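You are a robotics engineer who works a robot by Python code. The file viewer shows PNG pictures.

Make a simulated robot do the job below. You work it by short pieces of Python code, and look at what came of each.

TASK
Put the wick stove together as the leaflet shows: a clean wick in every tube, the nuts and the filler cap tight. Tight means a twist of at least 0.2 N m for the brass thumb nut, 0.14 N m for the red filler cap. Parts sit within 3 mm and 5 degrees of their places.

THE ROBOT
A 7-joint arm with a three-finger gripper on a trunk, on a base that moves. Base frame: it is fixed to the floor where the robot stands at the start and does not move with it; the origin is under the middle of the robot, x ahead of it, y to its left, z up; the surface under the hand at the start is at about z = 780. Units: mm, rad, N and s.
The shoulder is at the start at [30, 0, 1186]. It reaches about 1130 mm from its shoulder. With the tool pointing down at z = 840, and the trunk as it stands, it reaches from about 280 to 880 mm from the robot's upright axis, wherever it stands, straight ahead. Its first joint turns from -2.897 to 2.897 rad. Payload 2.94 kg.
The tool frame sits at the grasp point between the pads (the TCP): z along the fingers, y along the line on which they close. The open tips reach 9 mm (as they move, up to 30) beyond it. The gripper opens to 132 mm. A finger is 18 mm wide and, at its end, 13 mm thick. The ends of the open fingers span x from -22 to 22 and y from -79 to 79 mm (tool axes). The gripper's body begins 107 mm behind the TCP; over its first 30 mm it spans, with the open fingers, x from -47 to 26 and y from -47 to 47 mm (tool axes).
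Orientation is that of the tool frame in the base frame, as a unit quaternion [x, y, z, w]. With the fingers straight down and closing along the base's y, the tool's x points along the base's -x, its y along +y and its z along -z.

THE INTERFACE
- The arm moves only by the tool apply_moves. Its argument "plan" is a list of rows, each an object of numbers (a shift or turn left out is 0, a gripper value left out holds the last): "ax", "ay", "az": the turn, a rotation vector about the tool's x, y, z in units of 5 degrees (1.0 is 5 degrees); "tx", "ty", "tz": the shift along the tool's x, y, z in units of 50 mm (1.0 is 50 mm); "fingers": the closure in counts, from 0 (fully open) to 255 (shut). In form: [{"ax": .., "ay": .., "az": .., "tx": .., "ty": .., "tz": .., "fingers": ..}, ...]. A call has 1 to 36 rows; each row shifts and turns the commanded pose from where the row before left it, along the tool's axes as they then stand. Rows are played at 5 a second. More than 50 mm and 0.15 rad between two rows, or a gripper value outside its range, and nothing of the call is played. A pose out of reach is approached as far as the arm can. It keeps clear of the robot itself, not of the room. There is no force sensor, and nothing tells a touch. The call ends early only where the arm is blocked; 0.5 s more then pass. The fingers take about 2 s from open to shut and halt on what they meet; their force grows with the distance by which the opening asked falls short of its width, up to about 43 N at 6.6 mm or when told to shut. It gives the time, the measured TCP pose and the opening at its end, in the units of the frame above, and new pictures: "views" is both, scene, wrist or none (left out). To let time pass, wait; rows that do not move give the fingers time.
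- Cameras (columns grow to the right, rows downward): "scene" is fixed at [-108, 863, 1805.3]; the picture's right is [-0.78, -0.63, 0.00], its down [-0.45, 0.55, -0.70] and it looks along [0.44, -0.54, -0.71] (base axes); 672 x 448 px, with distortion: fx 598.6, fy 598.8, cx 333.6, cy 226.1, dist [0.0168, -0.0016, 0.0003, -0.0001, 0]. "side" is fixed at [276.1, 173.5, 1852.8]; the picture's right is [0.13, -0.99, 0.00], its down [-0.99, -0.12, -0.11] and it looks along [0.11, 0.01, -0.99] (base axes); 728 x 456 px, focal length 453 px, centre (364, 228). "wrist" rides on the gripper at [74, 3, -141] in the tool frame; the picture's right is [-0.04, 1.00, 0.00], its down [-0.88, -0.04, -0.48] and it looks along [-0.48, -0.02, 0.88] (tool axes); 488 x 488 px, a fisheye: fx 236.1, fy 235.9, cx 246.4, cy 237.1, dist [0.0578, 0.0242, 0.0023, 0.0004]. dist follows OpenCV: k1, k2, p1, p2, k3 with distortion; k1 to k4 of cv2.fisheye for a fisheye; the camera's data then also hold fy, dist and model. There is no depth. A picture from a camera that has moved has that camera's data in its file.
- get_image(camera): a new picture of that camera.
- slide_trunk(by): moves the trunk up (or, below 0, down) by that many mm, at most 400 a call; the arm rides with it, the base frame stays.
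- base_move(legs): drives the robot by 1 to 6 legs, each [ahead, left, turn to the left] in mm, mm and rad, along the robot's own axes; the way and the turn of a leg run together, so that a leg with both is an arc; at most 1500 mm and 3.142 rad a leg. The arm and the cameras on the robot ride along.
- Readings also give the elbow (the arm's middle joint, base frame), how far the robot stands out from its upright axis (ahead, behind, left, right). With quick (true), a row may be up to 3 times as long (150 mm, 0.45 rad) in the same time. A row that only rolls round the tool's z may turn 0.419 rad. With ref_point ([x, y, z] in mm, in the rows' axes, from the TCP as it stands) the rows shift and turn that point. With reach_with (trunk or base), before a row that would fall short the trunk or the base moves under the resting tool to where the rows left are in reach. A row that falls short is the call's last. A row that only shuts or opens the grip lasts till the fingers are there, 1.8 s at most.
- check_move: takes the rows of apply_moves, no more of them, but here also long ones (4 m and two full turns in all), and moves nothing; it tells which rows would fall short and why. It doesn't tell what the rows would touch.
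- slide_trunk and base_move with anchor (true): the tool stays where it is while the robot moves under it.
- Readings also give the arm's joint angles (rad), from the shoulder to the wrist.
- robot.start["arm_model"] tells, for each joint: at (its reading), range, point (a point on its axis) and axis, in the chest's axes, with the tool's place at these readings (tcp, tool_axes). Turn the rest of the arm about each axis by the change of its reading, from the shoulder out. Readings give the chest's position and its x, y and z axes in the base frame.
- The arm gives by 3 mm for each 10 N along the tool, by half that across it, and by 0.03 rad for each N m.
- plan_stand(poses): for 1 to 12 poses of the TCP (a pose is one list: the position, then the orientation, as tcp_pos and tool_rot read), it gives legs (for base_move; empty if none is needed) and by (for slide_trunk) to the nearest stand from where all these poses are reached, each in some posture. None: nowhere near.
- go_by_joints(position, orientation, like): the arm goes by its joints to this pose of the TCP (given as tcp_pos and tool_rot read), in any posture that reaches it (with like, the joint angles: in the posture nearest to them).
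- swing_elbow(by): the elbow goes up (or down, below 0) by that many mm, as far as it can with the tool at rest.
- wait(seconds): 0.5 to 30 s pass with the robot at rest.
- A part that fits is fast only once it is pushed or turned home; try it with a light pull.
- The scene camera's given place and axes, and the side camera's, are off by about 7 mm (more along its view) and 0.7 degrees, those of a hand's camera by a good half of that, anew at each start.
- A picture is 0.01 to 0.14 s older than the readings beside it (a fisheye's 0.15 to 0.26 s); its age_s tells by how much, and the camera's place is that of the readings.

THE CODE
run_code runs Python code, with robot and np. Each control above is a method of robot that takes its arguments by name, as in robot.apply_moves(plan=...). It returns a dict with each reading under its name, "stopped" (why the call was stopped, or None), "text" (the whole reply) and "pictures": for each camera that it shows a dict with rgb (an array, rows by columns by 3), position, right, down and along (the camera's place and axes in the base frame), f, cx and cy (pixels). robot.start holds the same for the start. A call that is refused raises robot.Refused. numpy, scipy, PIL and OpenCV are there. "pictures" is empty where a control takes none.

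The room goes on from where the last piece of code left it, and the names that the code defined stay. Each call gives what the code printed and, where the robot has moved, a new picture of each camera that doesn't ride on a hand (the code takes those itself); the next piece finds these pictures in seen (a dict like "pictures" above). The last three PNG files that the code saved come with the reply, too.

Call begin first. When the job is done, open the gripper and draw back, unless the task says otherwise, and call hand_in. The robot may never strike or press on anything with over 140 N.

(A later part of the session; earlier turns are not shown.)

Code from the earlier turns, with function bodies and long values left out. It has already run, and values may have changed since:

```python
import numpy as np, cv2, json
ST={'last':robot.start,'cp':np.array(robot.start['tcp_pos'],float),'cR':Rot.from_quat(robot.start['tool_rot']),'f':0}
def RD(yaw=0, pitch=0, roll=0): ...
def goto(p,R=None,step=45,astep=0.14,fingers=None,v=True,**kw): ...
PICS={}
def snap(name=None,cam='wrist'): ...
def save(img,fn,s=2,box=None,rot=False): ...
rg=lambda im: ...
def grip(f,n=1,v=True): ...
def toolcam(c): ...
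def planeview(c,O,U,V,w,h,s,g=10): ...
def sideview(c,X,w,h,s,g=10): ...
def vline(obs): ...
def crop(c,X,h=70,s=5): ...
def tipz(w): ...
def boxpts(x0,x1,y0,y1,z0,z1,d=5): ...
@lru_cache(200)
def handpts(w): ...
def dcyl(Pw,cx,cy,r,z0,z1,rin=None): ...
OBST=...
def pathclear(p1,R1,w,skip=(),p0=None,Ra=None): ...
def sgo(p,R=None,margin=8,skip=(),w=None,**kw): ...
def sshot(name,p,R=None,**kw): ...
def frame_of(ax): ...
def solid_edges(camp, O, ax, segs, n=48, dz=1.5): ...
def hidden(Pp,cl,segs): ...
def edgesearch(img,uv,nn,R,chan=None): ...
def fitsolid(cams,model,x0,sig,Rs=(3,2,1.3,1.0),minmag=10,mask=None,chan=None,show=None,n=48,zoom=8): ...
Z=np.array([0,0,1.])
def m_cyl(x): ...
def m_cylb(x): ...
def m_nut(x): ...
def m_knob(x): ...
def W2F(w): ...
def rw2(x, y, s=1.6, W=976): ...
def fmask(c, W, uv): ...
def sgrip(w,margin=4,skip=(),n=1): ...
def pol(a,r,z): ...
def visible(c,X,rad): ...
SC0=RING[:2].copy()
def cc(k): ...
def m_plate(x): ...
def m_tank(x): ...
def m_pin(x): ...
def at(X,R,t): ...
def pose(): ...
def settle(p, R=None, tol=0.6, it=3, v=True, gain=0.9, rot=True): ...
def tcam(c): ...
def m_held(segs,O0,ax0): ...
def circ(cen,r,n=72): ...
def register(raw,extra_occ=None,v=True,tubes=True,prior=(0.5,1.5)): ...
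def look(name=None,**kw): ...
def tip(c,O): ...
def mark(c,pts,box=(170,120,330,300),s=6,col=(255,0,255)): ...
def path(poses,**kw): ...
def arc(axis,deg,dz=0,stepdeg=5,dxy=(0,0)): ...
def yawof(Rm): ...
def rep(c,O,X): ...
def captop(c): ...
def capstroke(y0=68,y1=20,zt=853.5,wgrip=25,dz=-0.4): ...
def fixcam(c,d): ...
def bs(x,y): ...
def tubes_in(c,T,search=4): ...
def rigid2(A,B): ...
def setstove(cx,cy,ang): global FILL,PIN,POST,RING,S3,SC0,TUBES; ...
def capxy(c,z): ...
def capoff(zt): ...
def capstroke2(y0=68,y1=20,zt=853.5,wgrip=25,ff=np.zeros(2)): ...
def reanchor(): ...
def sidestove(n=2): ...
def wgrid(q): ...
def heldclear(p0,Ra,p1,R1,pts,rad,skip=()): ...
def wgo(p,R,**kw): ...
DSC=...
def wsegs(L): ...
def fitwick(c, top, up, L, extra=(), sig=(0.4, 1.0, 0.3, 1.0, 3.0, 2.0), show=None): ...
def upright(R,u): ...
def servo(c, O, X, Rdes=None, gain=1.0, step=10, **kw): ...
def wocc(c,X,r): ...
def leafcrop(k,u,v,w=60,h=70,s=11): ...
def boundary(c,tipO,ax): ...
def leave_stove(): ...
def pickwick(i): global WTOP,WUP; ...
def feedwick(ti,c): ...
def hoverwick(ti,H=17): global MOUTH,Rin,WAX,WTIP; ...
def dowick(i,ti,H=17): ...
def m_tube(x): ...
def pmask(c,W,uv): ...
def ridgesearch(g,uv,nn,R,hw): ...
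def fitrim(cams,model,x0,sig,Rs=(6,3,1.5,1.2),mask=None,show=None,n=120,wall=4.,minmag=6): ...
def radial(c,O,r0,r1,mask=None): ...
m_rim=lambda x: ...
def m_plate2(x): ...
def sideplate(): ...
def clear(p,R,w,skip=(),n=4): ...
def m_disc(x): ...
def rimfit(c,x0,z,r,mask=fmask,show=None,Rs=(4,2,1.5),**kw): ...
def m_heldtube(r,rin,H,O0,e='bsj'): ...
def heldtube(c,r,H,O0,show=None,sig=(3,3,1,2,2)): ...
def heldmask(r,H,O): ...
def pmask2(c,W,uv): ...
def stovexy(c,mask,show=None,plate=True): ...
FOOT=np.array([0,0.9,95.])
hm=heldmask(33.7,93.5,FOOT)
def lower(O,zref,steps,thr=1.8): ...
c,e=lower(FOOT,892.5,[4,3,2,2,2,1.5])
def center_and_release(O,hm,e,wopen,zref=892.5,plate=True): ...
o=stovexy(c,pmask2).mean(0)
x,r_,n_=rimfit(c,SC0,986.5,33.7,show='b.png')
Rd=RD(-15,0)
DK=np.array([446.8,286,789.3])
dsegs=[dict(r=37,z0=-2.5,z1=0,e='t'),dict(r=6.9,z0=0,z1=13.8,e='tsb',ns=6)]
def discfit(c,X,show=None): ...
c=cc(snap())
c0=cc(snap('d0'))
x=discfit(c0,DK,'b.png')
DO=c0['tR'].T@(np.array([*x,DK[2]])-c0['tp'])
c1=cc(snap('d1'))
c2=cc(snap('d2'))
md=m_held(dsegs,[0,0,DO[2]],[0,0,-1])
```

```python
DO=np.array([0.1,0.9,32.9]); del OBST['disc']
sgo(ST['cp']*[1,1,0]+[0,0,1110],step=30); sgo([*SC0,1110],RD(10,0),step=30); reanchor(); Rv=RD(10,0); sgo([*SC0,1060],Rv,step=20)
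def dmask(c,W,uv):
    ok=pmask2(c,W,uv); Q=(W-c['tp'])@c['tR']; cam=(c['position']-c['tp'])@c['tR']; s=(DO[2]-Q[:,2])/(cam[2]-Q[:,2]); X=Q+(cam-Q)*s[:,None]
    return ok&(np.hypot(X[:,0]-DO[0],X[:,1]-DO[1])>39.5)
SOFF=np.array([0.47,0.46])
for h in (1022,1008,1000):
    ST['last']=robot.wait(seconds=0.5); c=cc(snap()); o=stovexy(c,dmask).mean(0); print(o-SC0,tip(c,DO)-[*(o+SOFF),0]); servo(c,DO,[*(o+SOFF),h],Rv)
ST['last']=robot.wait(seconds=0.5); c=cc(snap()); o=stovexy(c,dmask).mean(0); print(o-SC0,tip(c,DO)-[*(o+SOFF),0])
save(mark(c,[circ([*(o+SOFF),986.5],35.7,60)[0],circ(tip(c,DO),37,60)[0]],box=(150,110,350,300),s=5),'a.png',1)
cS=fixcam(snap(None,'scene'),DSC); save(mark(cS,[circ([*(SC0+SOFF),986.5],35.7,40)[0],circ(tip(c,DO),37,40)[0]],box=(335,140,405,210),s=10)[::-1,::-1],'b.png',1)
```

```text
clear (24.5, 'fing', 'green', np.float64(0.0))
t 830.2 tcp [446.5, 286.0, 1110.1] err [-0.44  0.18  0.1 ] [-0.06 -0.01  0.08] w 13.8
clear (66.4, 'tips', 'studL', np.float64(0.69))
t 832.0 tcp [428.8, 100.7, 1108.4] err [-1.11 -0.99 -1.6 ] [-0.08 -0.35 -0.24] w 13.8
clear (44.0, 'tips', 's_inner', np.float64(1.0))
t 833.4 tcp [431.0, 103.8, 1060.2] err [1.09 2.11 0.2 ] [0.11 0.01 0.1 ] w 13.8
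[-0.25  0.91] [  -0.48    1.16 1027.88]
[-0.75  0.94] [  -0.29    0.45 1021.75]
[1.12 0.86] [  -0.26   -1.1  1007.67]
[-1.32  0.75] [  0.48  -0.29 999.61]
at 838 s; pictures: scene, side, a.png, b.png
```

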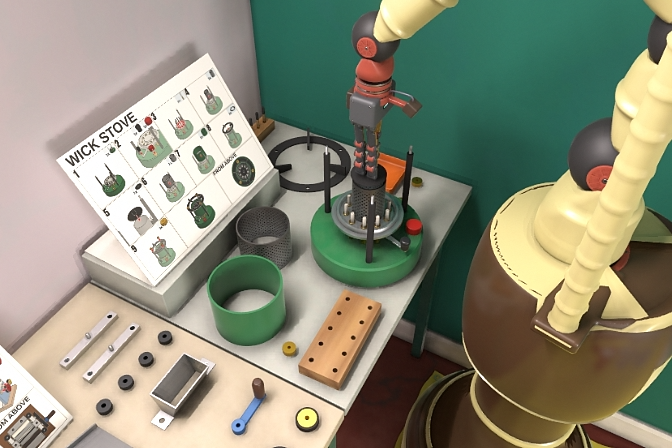

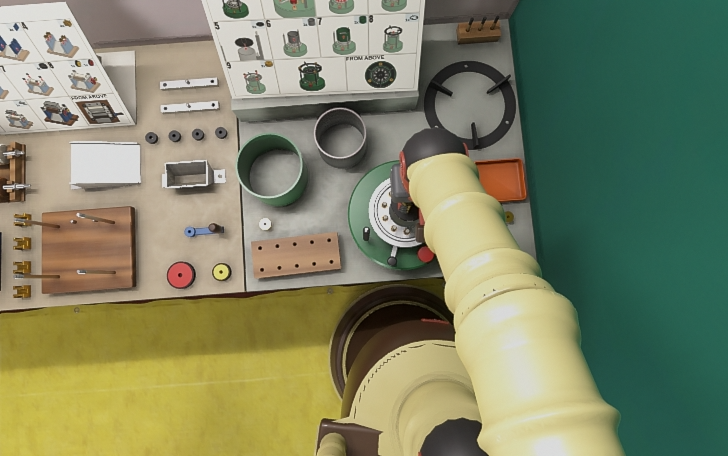

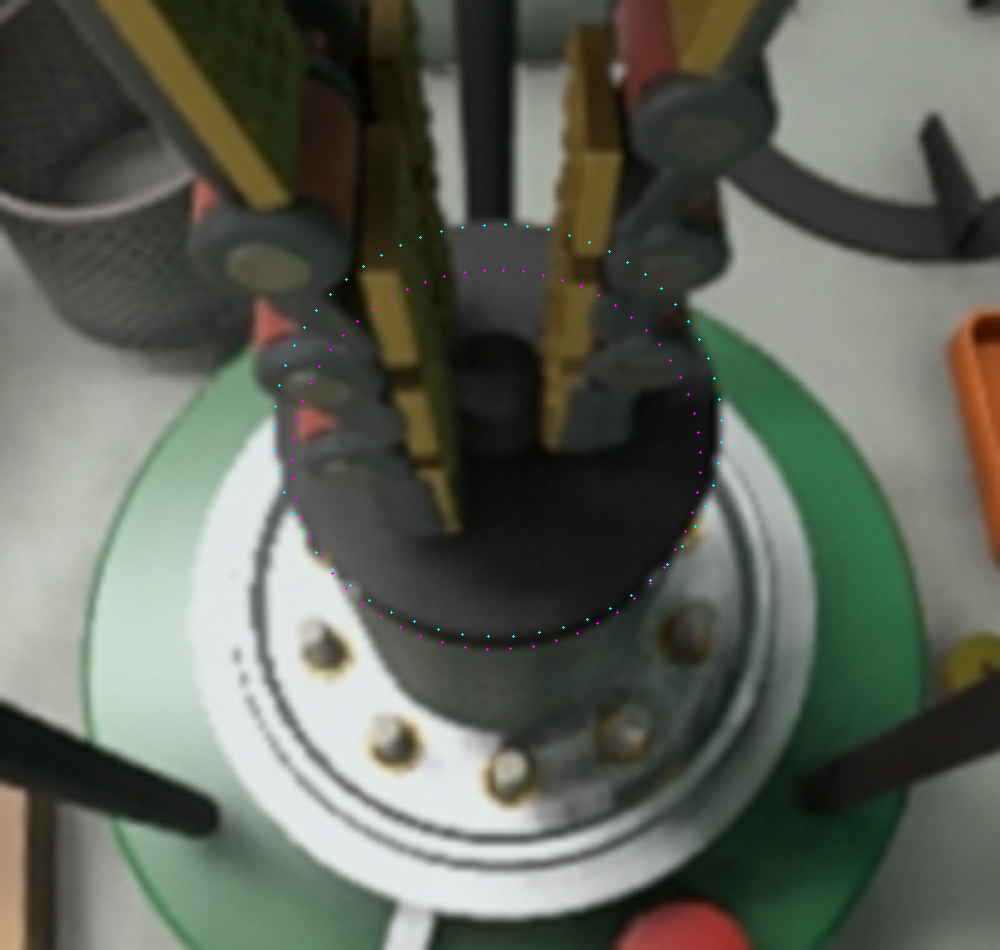

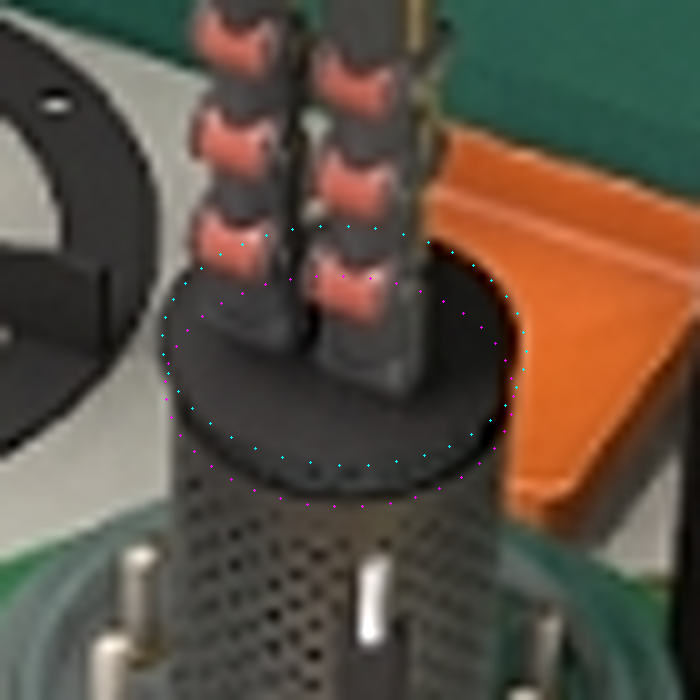

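```python
c,e=lower(DO,986.5,[2,2,2,2,1.5,1.5,1.5,1.5])
cS=fixcam(snap(None,'scene'),DSC); save(np.hstack([sideview(cS,[*SC0,985],100,90,8),sideview(c,[*SC0,985],100,90,8)]),'b.png',1)
```

```text
down 2 height 12.80 err [ 1.93 -0.45  1.69] w 13.8
  down 2 height 10.21 err [1.31 0.56 1.1 ] w 13.8
  down 2 height 7.50 err [1.8  0.09 0.39] w 13.8
  down 2 height 6.38 err [2.21 0.03 1.27] w 13.8
  down 1.5 height 4.33 err [1.01 0.3  0.72] w 13.8
  down 1.5 height 3.51 err [2.06 0.05 1.4 ] w 13.8
  down 1.5 height 3.42 err [2.11 0.06 2.81] w 13.8
at 845 s; pictures: scene, side, b.png
```

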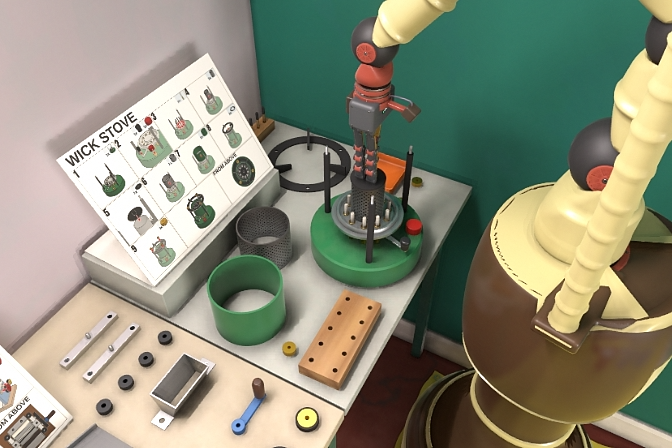

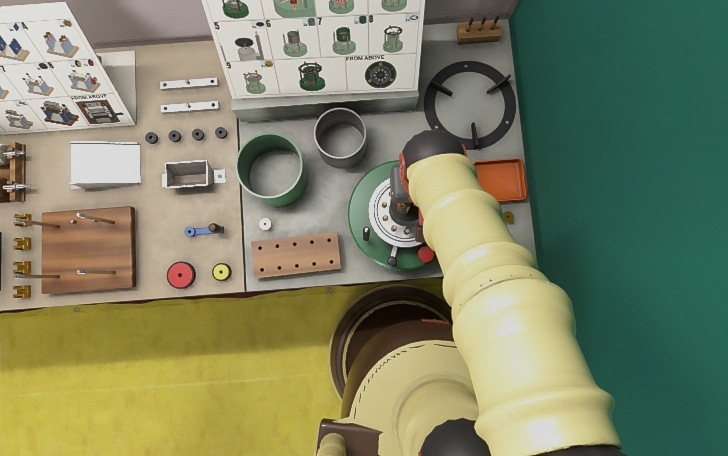

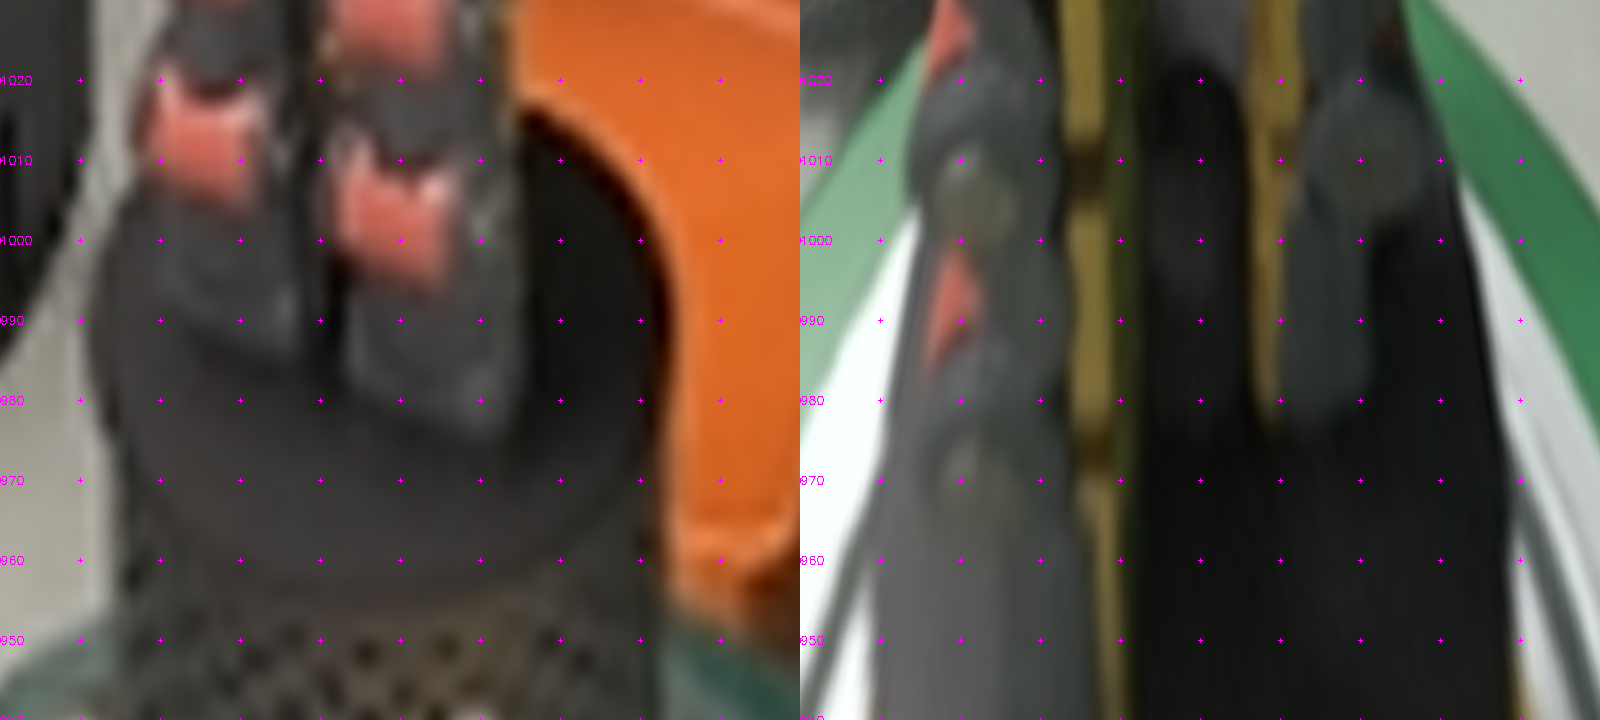

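```python
center_and_release(DO,dmask,np.array([0,0,1.6]),28,zref=986.5)
sgo(ST['cp']+[0,0,55],step=15,skip=('s_inner',)); OBST['s_inner']=(*SC0,37,892,990); OBST['s_knob']=(*SC0,7,985,1004); sgrip(132)
ST['last']=robot.wait(seconds=0.5); c=cc(snap('d3')); o=stovexy(c,pmask2).mean(0); x=discfit(c,[*SC0,989.7],'b.png'); print(o,x,x-o)
save(c,'a.png',4,box=(130,70,370,310),rot=True)
for yaw in range(-30,61,10):
    R=RD(yaw,0); print(yaw,clear(np.array([589.2,264.5,865]),R,132,('outer',),2),clear(np.array([*SC0,977]),R,130,(),1))
```

```text
off [1.83 0.75 4.26]
  off [ 0.14 -0.31  4.12]
grip 201 w 28.6 t 848.4
clear (50.0, 'fing', 'postL', np.float64(0.0))
t 849.7 tcp [429.4, 100.9, 1077.8] err [0.36 0.28 1.79] [-0.01  0.4   0.18] w 28.6
grip 0 w 132.1 t 851.6
[429.93 101.62] [429.81 102.25] [-0.12  0.63]
-30 [(-4.2, 'fing', 'leaflet'), (3.3, 'tips', 'leaflet')] [(6.9, 'fing', 'postR')]
-20 [(5.5, 'fing', 'leaflet'), (12.2, 'tips', 'leaflet')] [(6.9, 'fing', 'postR')]
-10 [(17.2, 'fing', 'leaflet'), (22.9, 'tips', 'leaflet')] [(6.7, 'fing', 'postR')]
0 [(15.3, 'fing', 'green'), (22.7, 'tips', 'green')] [(17.1, 'fing', 'postR')]
10 [(8.4, 'fing', 'green'), (16.8, 'tips', 'green')] [(17.8, 'fing', 'postL')]
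20 [(6.8, 'fing', 'green'), (15.3, 'tips', 'green')] [(5.0, 'fing', 'postL')]
30 [(9.8, 'fing', 'green'), (17.8, 'tips', 'green')] [(5.4, 'fing', 'postL')]
40 [(9.2, 'fing', 'green'), (17.2, 'tips', 'green')] [(7.0, 'fing', 'postL')]
50 [(6.7, 'fing', 'green'), (8.6, 'fing', 'leaflet')] [(5.4, 'fing', 'postL')]
60 [(-1.0, 'fing', 'leaflet'), (6.4, 'tips', 'leaflet')] [(4.8, 'fing', 'postL')]
at 852 s; pictures: scene, side, b.png, a.png
```

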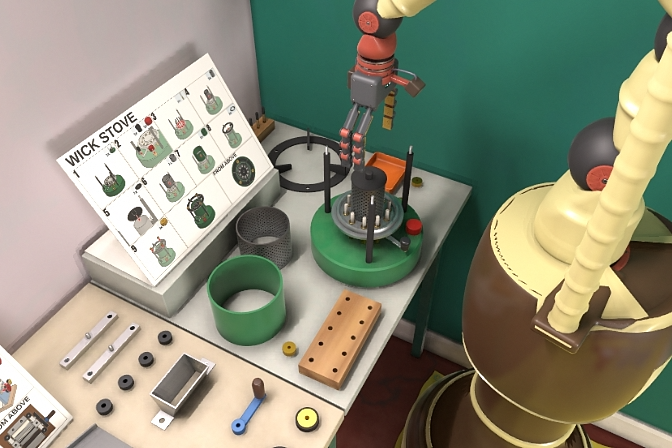

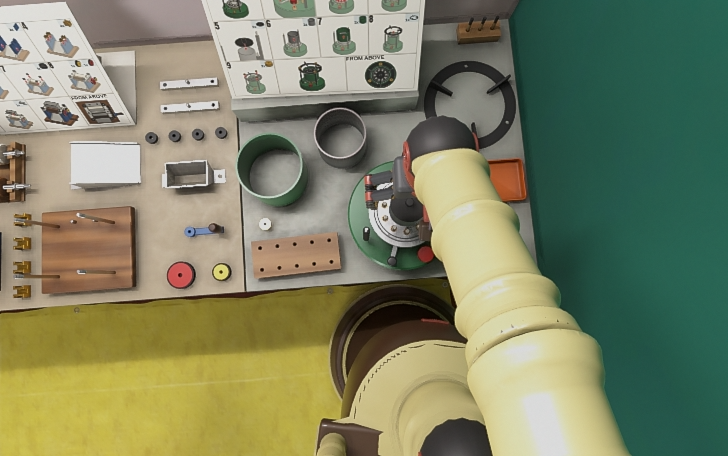

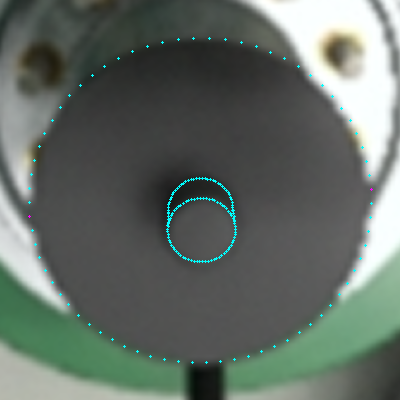

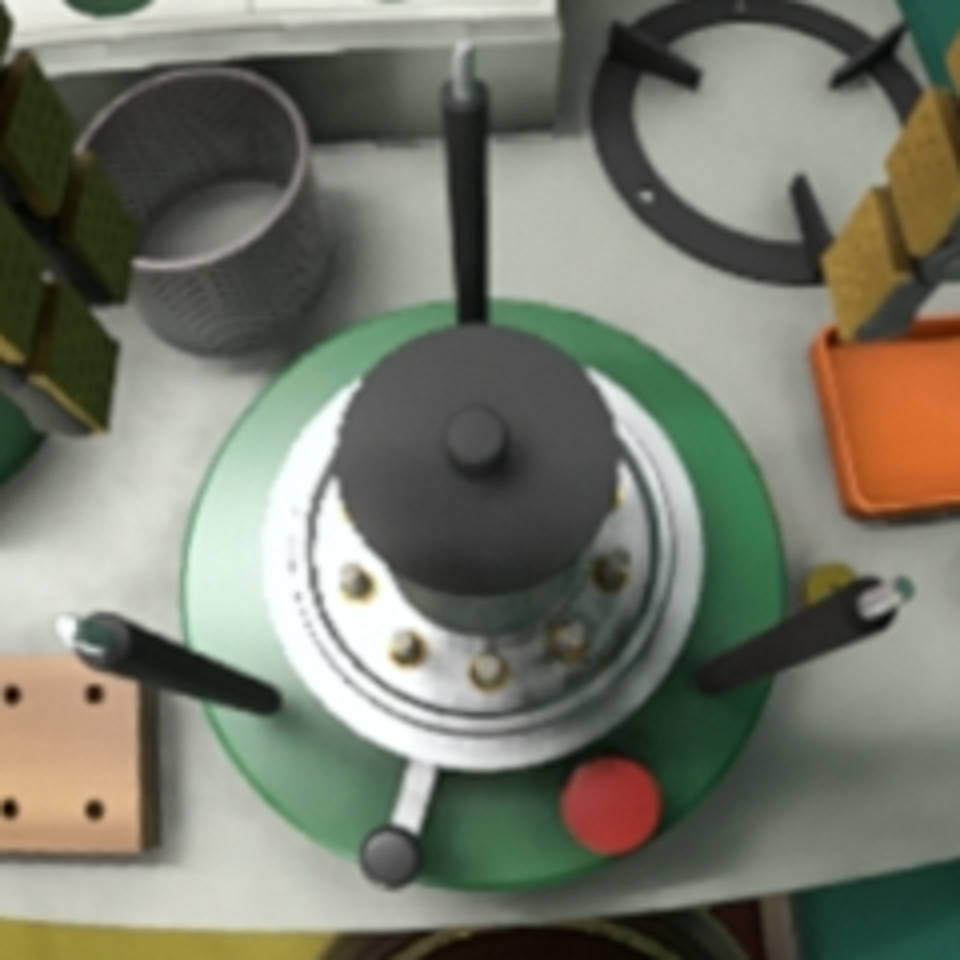

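```python
Ro=RD(-4,0); OU=np.array([589.2,264.5,875.])
sgo([*SC0,1090]); sgo([*OU[:2],1090],Ro); sgo(OU+[0,0,100],Ro); reanchor(); sgo(OU+[0,0,30],Ro,step=20)
ST['last']=robot.wait(seconds=0.5); c=cc(snap()); x,r_,n_=rimfit(c,OU,874.8,56.6); print(x,r_,n_,c['tp'])
servo(c,np.zeros(3),[*x,865],Ro,step=10); ST['last']=robot.wait(seconds=0.5); c0=cc(snap('ou0')); x,r_,n_=rimfit(c0,OU,874.8,56.6,show='b.png'); print(x,r_,n_,c0['tp'])
OT=c0['tR'].T@(np.array([*x,874.8])-c0['tp']); print('in tool',OT)
if np.abs(OT[:2]).max()>1: goto(ST['cp']+ST['cR'].apply([OT[0],OT[1],0]))
grip(W2F(121)); grip(W2F(109),2); c1=cc(snap('ou1')); del OBST['outer']
goto(ST['cp']+[0,0,20],step=8); ST['last']=robot.wait(seconds=0.5); c2=cc(snap('ou2'))
save(np.hstack([k['rgb'][110:380,110:380] for k in(c2,c1,c0)]),'a.png',2.2,rot=True)
```

```text
clear (43.8, 'tips', 'studL', np.float64(0.0))
t 852.8 tcp [430.9, 102.7, 1090.3] err [0.99 1.01 0.3 ] [0.   0.29 0.18] w 132.1
clear (50.2, 'tips', 'studF', np.float64(0.53))
t 854.5 tcp [590.3, 266.1, 1090.9] err [1.1 1.6 0.9] [0.13 0.34 0.33] w 132.1
clear (63.6, 'fing', 'postF', np.float64(1.0))
t 855.6 tcp [590.5, 267.4, 976.4] err [1.3 2.9 1.4] [0.13 0.45 0.33] w 132.1
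clear (22.3, 'tips', 'outer', np.float64(1.0))
t 857.3 tcp [587.3, 264.6, 905.3] err [-1.9  0.1  0.3] [ 0.11 -0.12 -0.13] w 132.1
[589.59 264.83] 0.3447370310886068 [83] [587.88 264.48 906.  ]
[589.53 264.01] 0.3064260314411982 [90] [590.27 264.52 864.68]
in tool [  0.67  -0.56 -10.12]
grip 21 w 120.9 t 860.7
grip 44 w 114.8 t 862.5
t 863.5 tcp [591.1, 263.8, 885.0] err [ 0.19 -1.05  1.  ] [-0.26 -0.27 -0.06] w 114.8
at 864 s; pictures: scene, side, b.png, a.png
```

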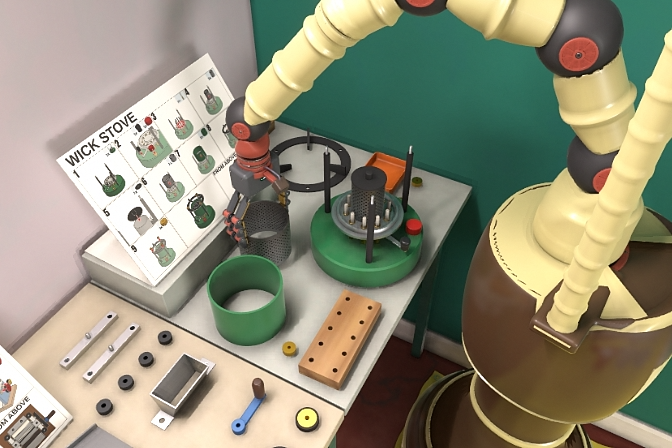

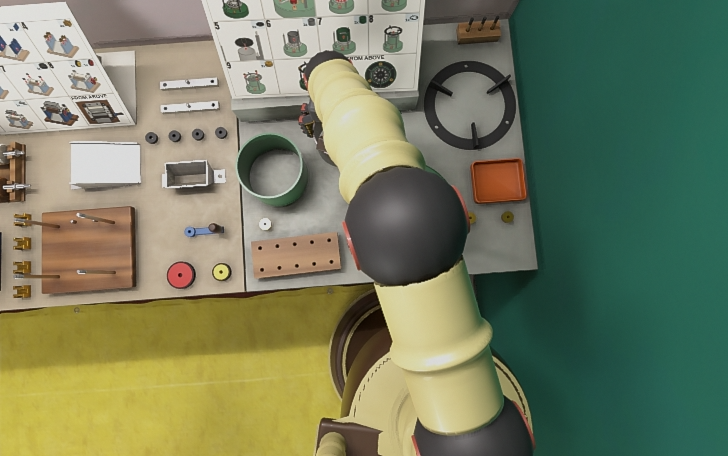

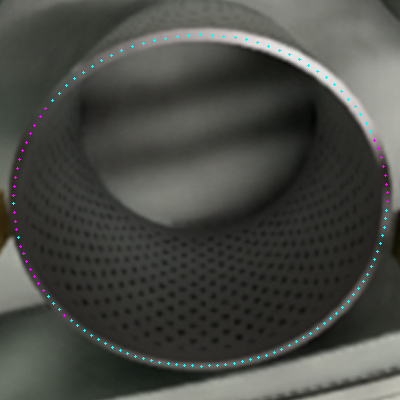

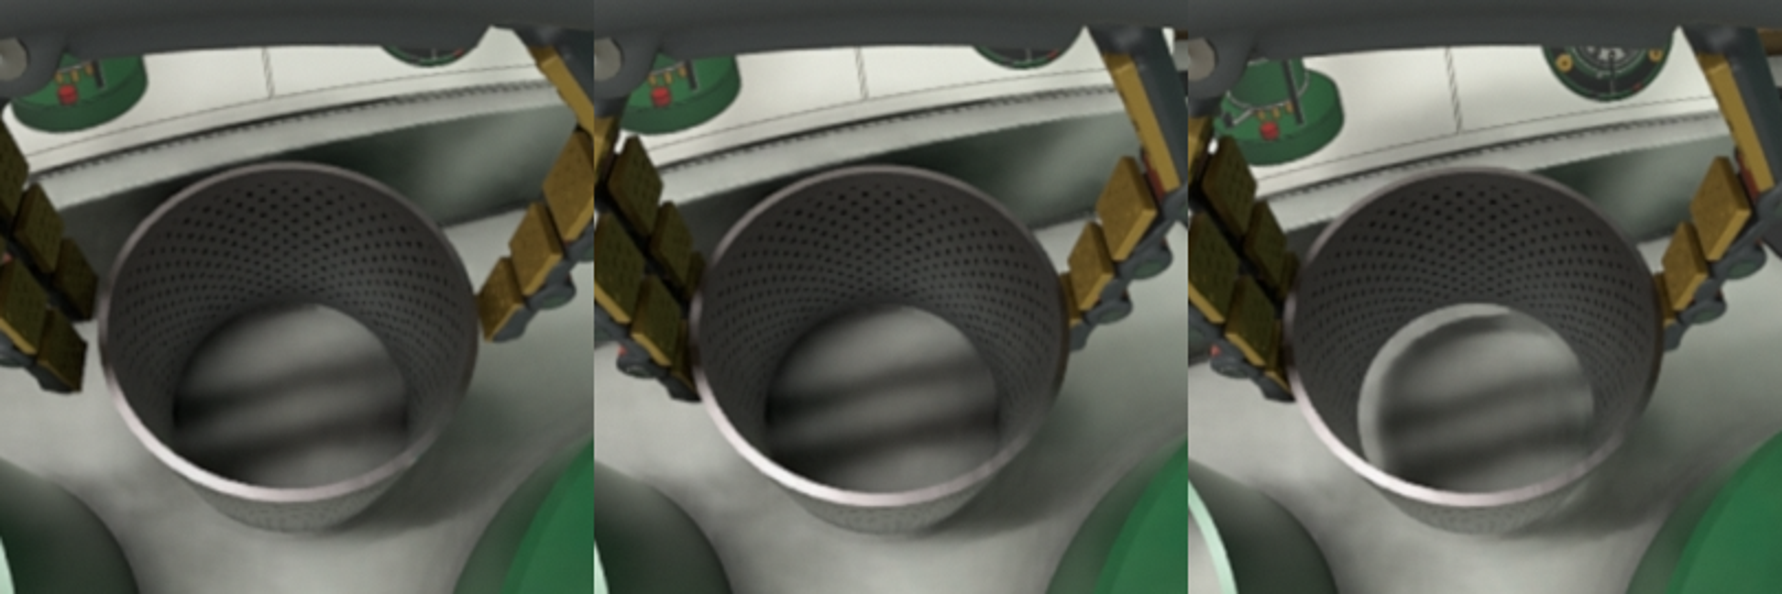

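```python
Rv=RD(6,0)
sgo(ST['cp']*[1,1,0]+[0,0,1145],step=30); sgo([*SC0,1145],Rv,step=30); reanchor(); sgo([*SC0,1100],Rv,step=20); ST['last']=robot.wait(seconds=0.5); c=cc(snap('ou3'))
def footfit(c,r,H,top,show=None,x0=(0,0)):
    top=np.array(top,float)
    def m(x):
        B=np.array([x[0],x[1],top[2]+H]); ax=(top-B)/np.linalg.norm(top-B); return B,ax,[dict(r=r+2,rin=r-2,hollow=True,z0=0,z1=H,e='bsj',ns=16)]
    x,sd,r_=fitsolid([tcam(c)],m,x0,[5,5],mask=fmask,Rs=(3,2,1.3),n=120,show=show,minmag=6); return np.array([*x,top[2]+H]),r_
def topfit(c,r,z,x0=(0,0),show=None):
    x,r_,n_=fitrim([tcam(c)],lambda x:(np.array([x[0],x[1],z]),Z,r),x0,[4,4],mask=fmask,Rs=(3,2,1.5),show=show); return np.array([*x,z]),r_,n_
for k in('ou0','ou1','ou2','ou3'):
    t=topfit(PICS[k],56.6,-10); print(k,t,footfit(PICS[k],56.6,94,t[0],show='b.png'))
save(c,'a.png',3,box=(90,70,410,390),rot=True)
```

```text
clear (25.2, 'fing', 'green', np.float64(0.0))
t 866.3 tcp [589.7, 265.2, 1146.8] err [-1.21  0.35  1.8 ] [-0.26 -0.27 -0.06] w 114.8
clear (98.6, 'tips', 'studF', np.float64(0.45))
t 868.3 tcp [428.5, 99.5, 1145.8] err [-1.41 -2.19  0.8 ] [-0.22 -0.24 -0.16] w 114.8
clear (62.9, 'tips', 'studL', np.float64(1.0))
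t 869.8 tcp [430.5, 103.1, 1098.7] err [ 0.59  1.41 -1.3 ] [-0.01  0.11 -0.27] w 114.8
ou0 (array([  0.6 ,  -0.44, -10.  ]), 0.32400782554666024, [87]) (array([ 0.81, -0.56, 84.  ]), 0.16077764417396137)
ou1 (array([  1.96,  -0.06, -10.  ]), 0.26842637738910247, [85]) (array([ 1.7 ,  0.63, 84.  ]), 0.2383104261371808)
ou2 (array([  1.72,   0.05, -10.  ]), 0.3968981229330068, [66]) (array([ 1.85,  0.48, 84.  ]), 0.23285410572631826)
ou3 (array([  1.64,  -0.1 , -10.  ]), 0.3882397852484161, [48]) (array([ 1.77,  0.29, 84.  ]), 0.29231185777242913)
at 870 s; pictures: scene, side, b.png, a.png
```

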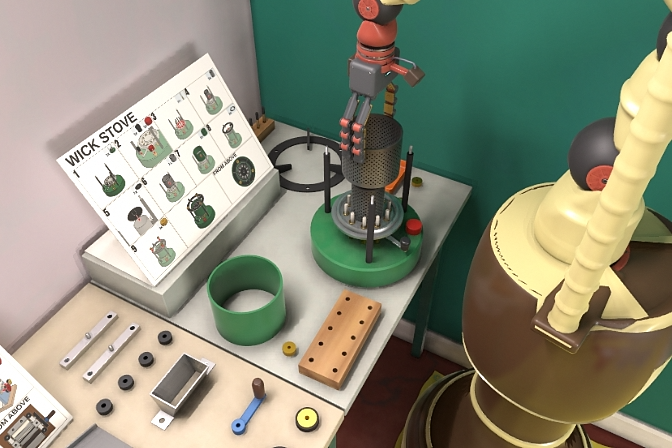

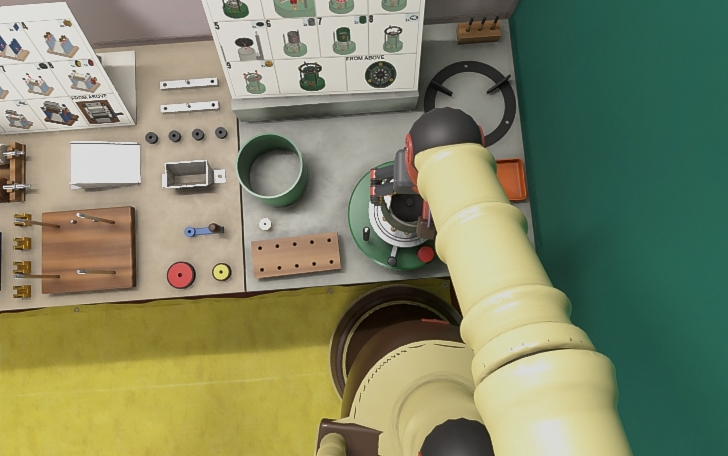

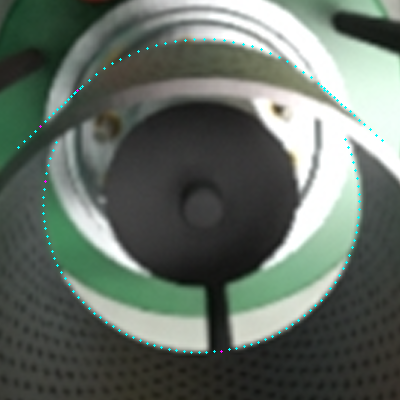

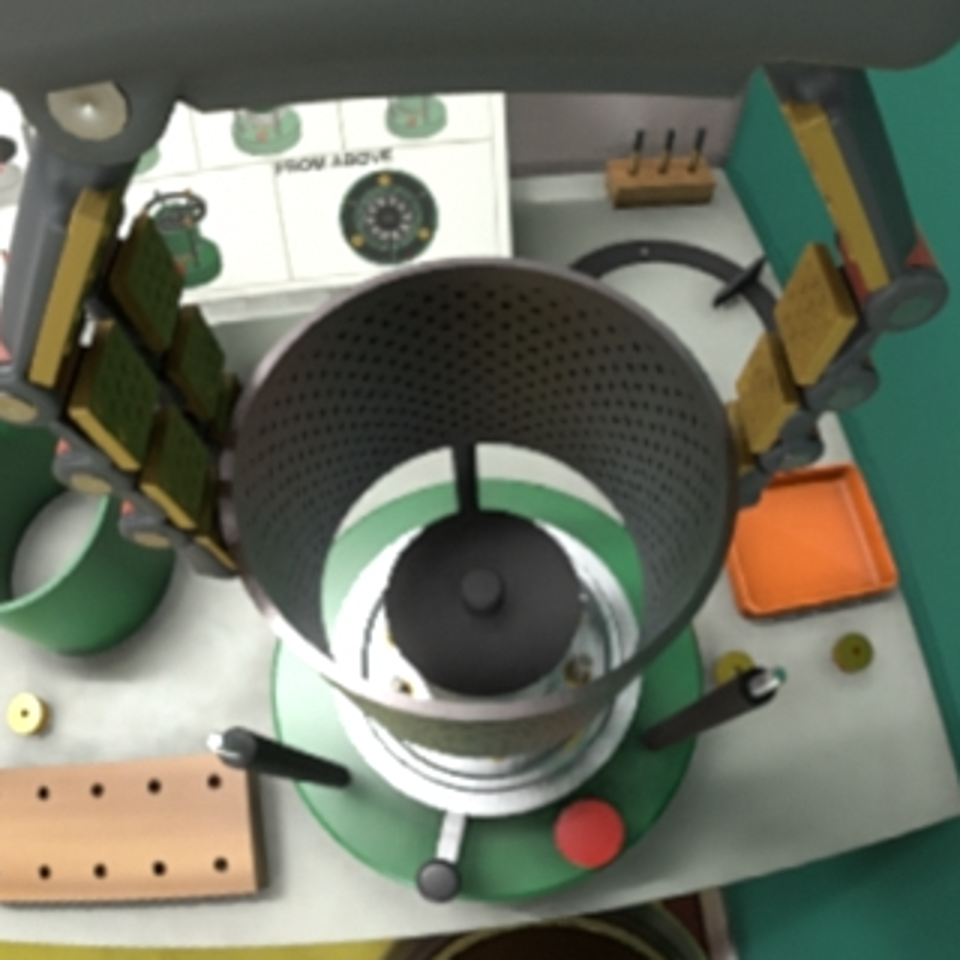

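```python
FOOT=np.array([1.7,0.4,84.]); hm=heldmask(56.6,94,FOOT)
for h in (985,930,906):
    o=stovexy(c,hm); print(o-SC0,tip(c,FOOT)-[*o.mean(0),892.5])
    assert np.abs(o-SC0).max()<3
    print(clear(np.array([*SC0,h+84.]),Rv,115,(),1))
    servo(c,FOOT,[*o.mean(0),h],Rv,step=12); ST['last']=robot.wait(seconds=0.5); c=cc(snap())
o=stovexy(c,hm); d=tip(c,FOOT)-[*o.mean(0),892.5]; print(o-SC0,d)
if np.abs(d[:2]).max()>0.6: goto(ST['cp']-[d[0],d[1],0],v=False)
c,e=lower(FOOT,892.5,[5,3,3,2,2,1.5,1.5],thr=2.2)
save(c,'a.png',3,box=(90,70,410,390),rot=True)
```

```text
[[0.72 0.57]
 [0.42 0.64]] [ -2.14   0.56 122.75]
[(40.0, 'tips', 'studL')]
[[-0.41  0.11]
 [-0.58 -0.07]] [ 0.2  -0.19 92.39]
[(22.3, 'tips', 's_inner')]
[[0.78 0.61]
 [0.53 0.66]] [-0.75  1.44 38.48]
[(20.5, 'tips', 's_inner')]
[[-0.47  0.57]
 [-0.78  0.58]] [-0.04 -0.42 12.86]
  down 5 height 8.79 err [0.01 0.2  0.93] w 114.8
  down 3 height 5.85 err [ 0.95 -0.22  1.  ] w 114.8
  down 3 height 2.16 err [ 1.47 -0.92  0.31] w 114.8
  down 2 height 1.61 err [ 1.8  -0.89  1.76] w 114.8
  down 2 height 1.49 err [ 1.71 -1.35  3.64] w 114.8
at 881 s; pictures: scene, side, a.png
```

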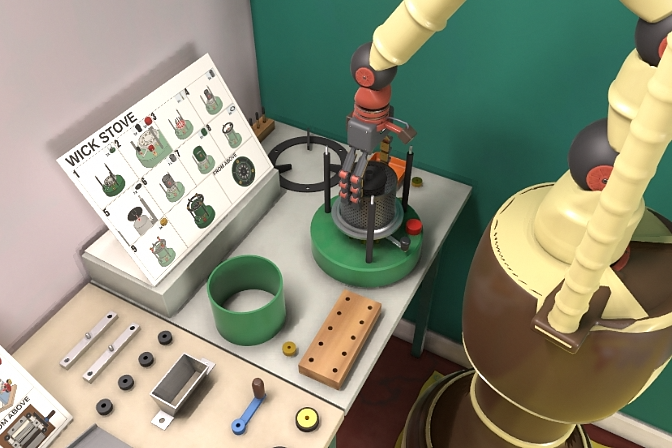

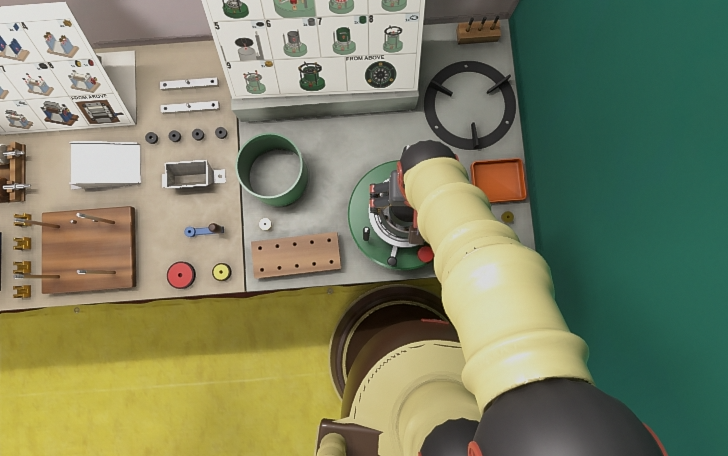

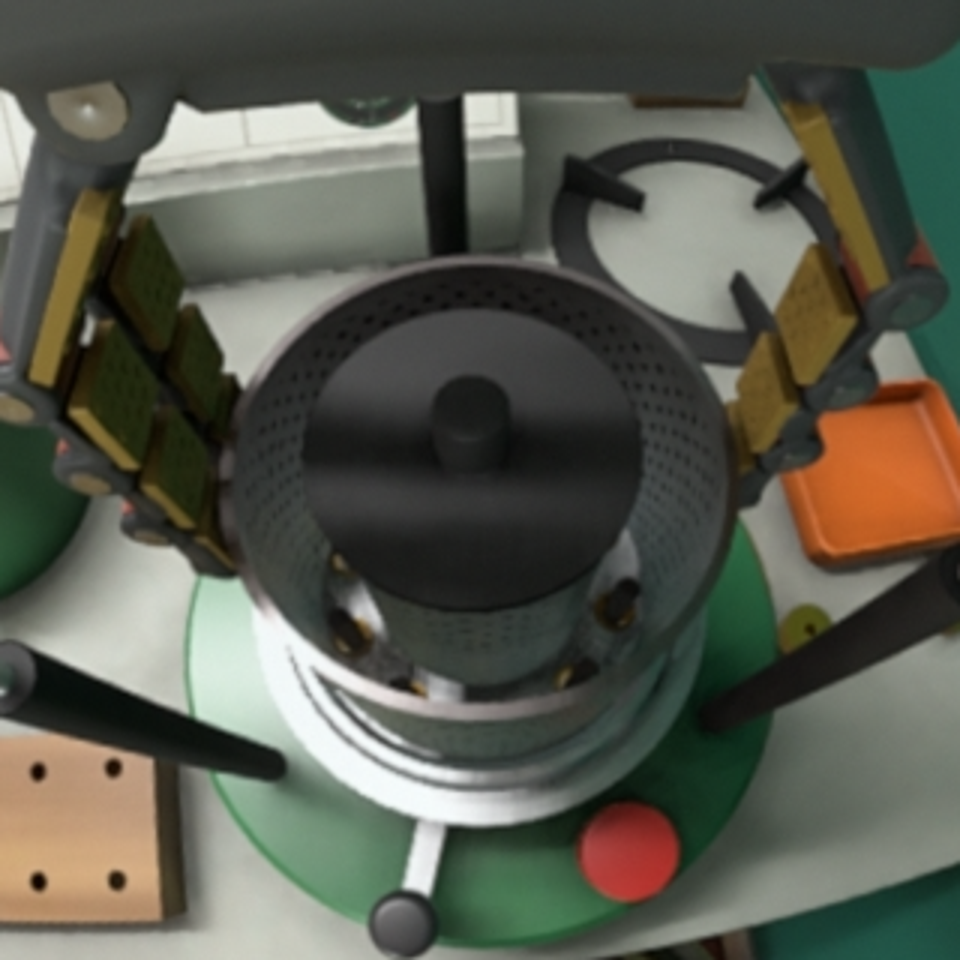

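```python
print(clear(ST['cp'],ST['cR'],130,skip=('rim','boss'),n=5))
center_and_release(FOOT,hm,e,130)
goto(ST['cp']+[0,0,45],step=15)
goto([ST['cp'][0],ST['cp'][1],1085],step=30)
ST['last']=robot.wait(seconds=0.5); c=cc(snap('outer_done'))
print(rimfit(c,SC0,986.7,56.6,show='a.png'))
OBST['s_outer']=(*SC0,58.6,892,987)
print(stovexy(c,pmask2,show='b.png'))
save(c['rgb'],'c.png',2)
```

```text
[(25.5, 'fing', 'postL'), (26.6, 'tips', 's_inner'), (27.8, 'fing', 's_inner'), (28.1, 'fing', 'postR'), (29.3, 'fing', 'studL')]
  off [ 0.83 -0.97  2.73]
  off [-0.57 -0.16  3.32]
  off [0.29 0.47 2.27]
grip 4 w 130.0 t 886.1
t 887.2 tcp [431.8, 103.0, 1023.4] err [-0.54  1.29  0.68] [ 0.32 -0.    0.27] w 130.0
t 888.2 tcp [431.2, 102.1, 1084.8] err [-1.14  0.39 -0.2 ] [0.43 0.   0.27] w 130.0
(array([429.64, 102.86]), 0.2618387077324471, [60])
[[430.05 102.48]
 [429.67 102.3 ]]
at 889 s; pictures: scene, side, a.png, b.png, c.png
```

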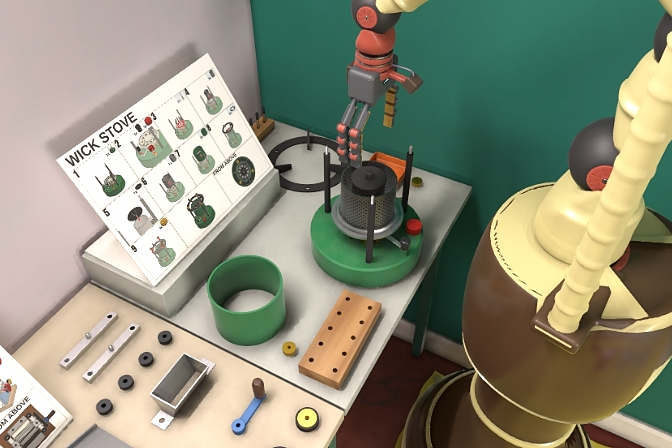

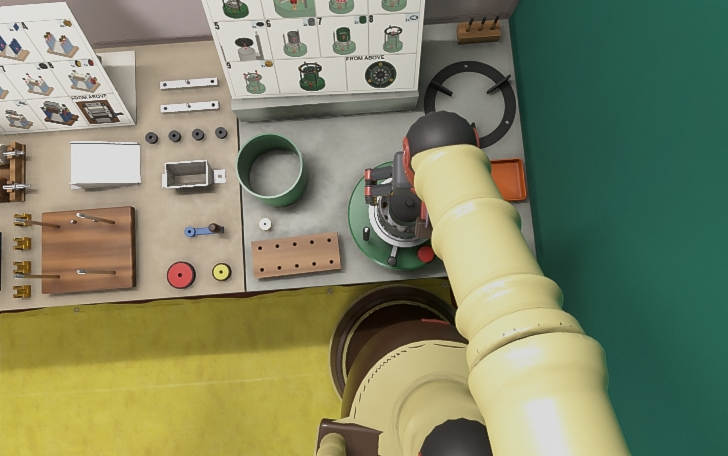

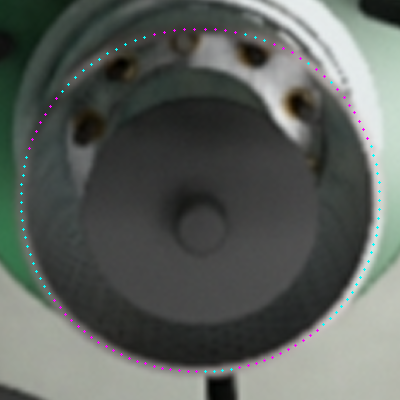

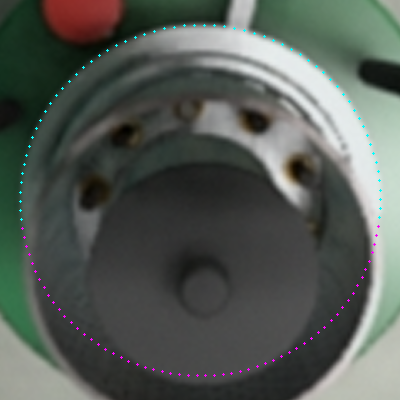

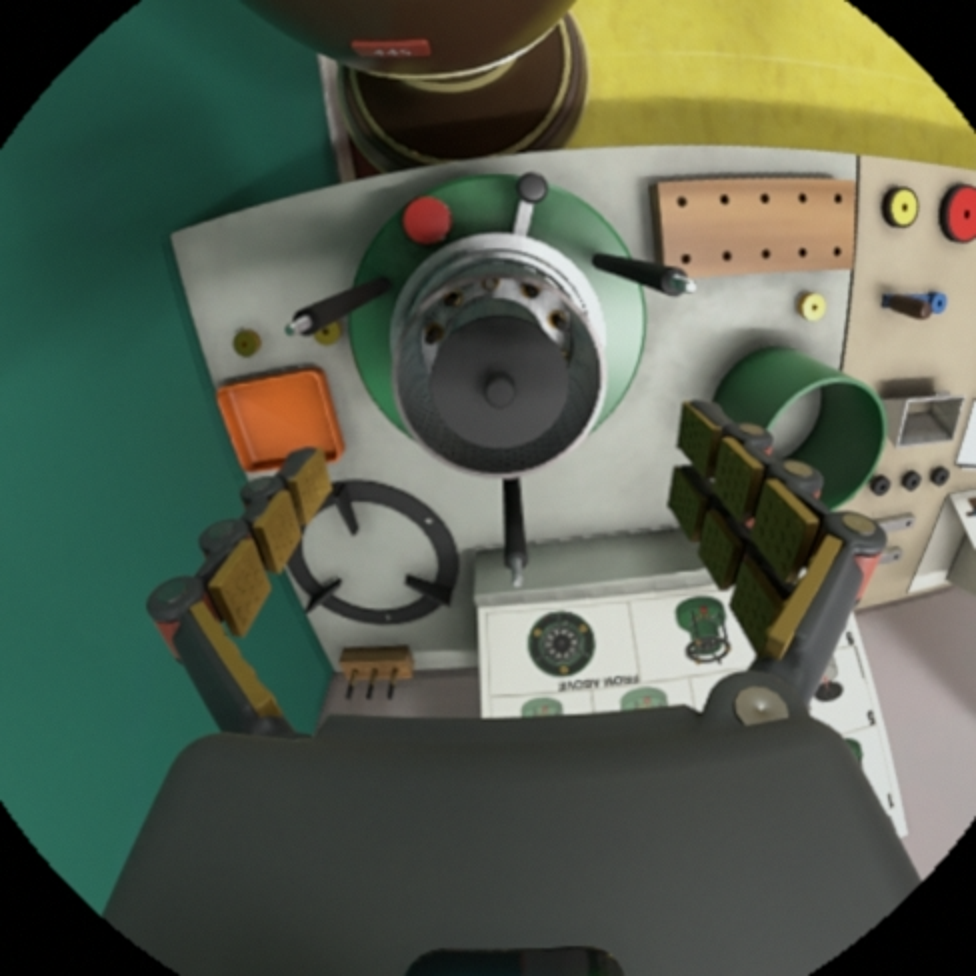

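```python
reanchor()
sgo([450,250,1085],RD(25))
sgo([530,350,1000],RD(40)); ST['last']=robot.wait(seconds=0.5); snap('g1')
sgo([440,400,960],RD(0,15),margin=10); ST['last']=robot.wait(seconds=0.5); snap('g2')
sgo([520,370,960],RD(60,15),margin=10); ST['last']=robot.wait(seconds=0.5); snap('g3')
save(np.hstack([PICS[k]['rgb'] for k in('g1','g2','g3')]),'a.png',1)
```

```text
clear (54.0, 'tips', 'studL', np.float64(0.0))
t 890.5 tcp [452.0, 251.2, 1085.8] err [2.  1.2 0.8] [ 0.11  0.02 -0.29] w 130.0
clear (83.3, 'tips', 'studF', np.float64(0.0))
t 891.8 tcp [531.1, 349.1, 1000.1] err [ 1.1 -0.9  0.1] [-0.26  0.39 -0.12] w 130.0
clear (60.4, 'tips', 'green', np.float64(1.0))
t 893.9 tcp [441.6, 400.8, 960.9] err [1.6 0.8 0.9] [ 0.01  0.07 -0.11] w 130.0
clear (56.9, 'tips', 'green', np.float64(0.36))
t 896.4 tcp [522.3, 369.5, 960.2] err [ 2.3 -0.5  0.2] [ 0.04  0.18 -0.33] w 130.0
at 897 s; pictures: scene, side, a.png
```

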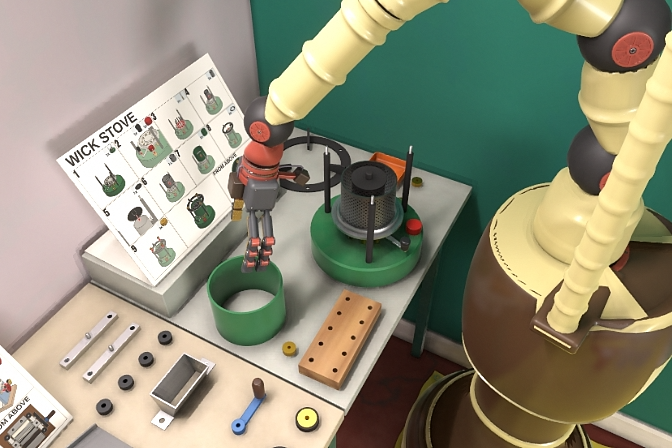

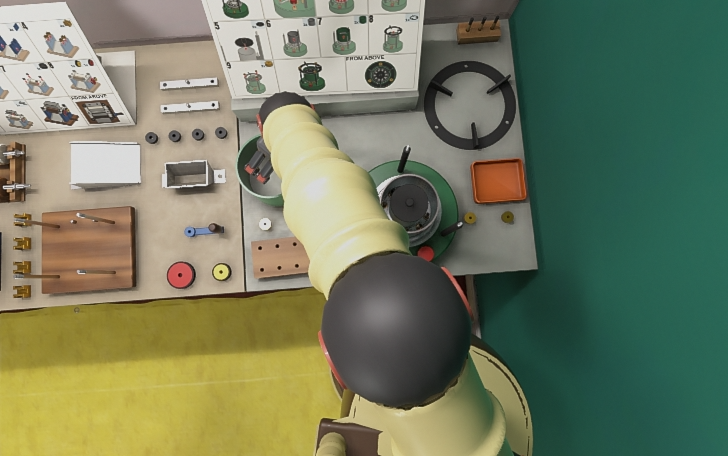

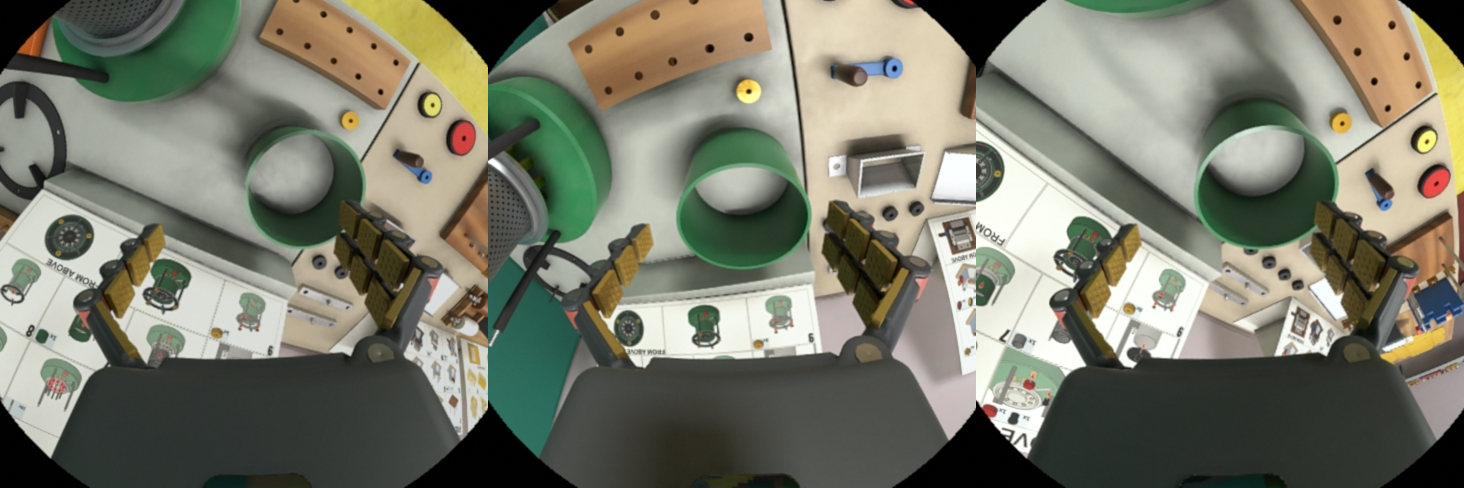

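```python
cs=[cc(k) for k in('g1','g2','g3')]
def mg(x): return np.array([x[0],x[1],0]),Z,[dict(r=x[2],rin=x[3],hollow=True,z0=x[4],z1=x[5],e='tbsij',ns=12)]
x,sd,r_=fitsolid(cs,mg,[494.5,406.5,73,69,780.5,887.7],[5,5,3,3,3,3],mask=fmask,n=120,show='a.png',Rs=(2.5,1.5,1,1),minmag=6); print(x,sd,r_)
GX=x
for c_ in cs:
    print(rimfit(c_,x[:2],x[5],(x[2]+x[3])/2))
x2,r2,n2=fitrim(cs,lambda x:(np.array(x[:3]),Z,x[3]),[494.5,406.5,887.7,71],[5,5,5,5],mask=fmask,show='b.png'); print(x2,r2,n2)
```

```text
[494.8  407.06  73.35  69.16 779.46 887.41] [0.04 0.04 0.03 0.03 0.14 0.07] 0.15852520839715337
(array([495.21, 407.06]), 0.14526287569452093, [9])
(array([494.93, 407.23]), 0.03203293540688752, [40])
(array([495.02, 407.31]), 0.20489099231128216, [31])
[494.95 407.26 887.44  71.36] 0.15363241954383336 [9, 40, 31]
at 897 s; pictures: a.png, b.png
```

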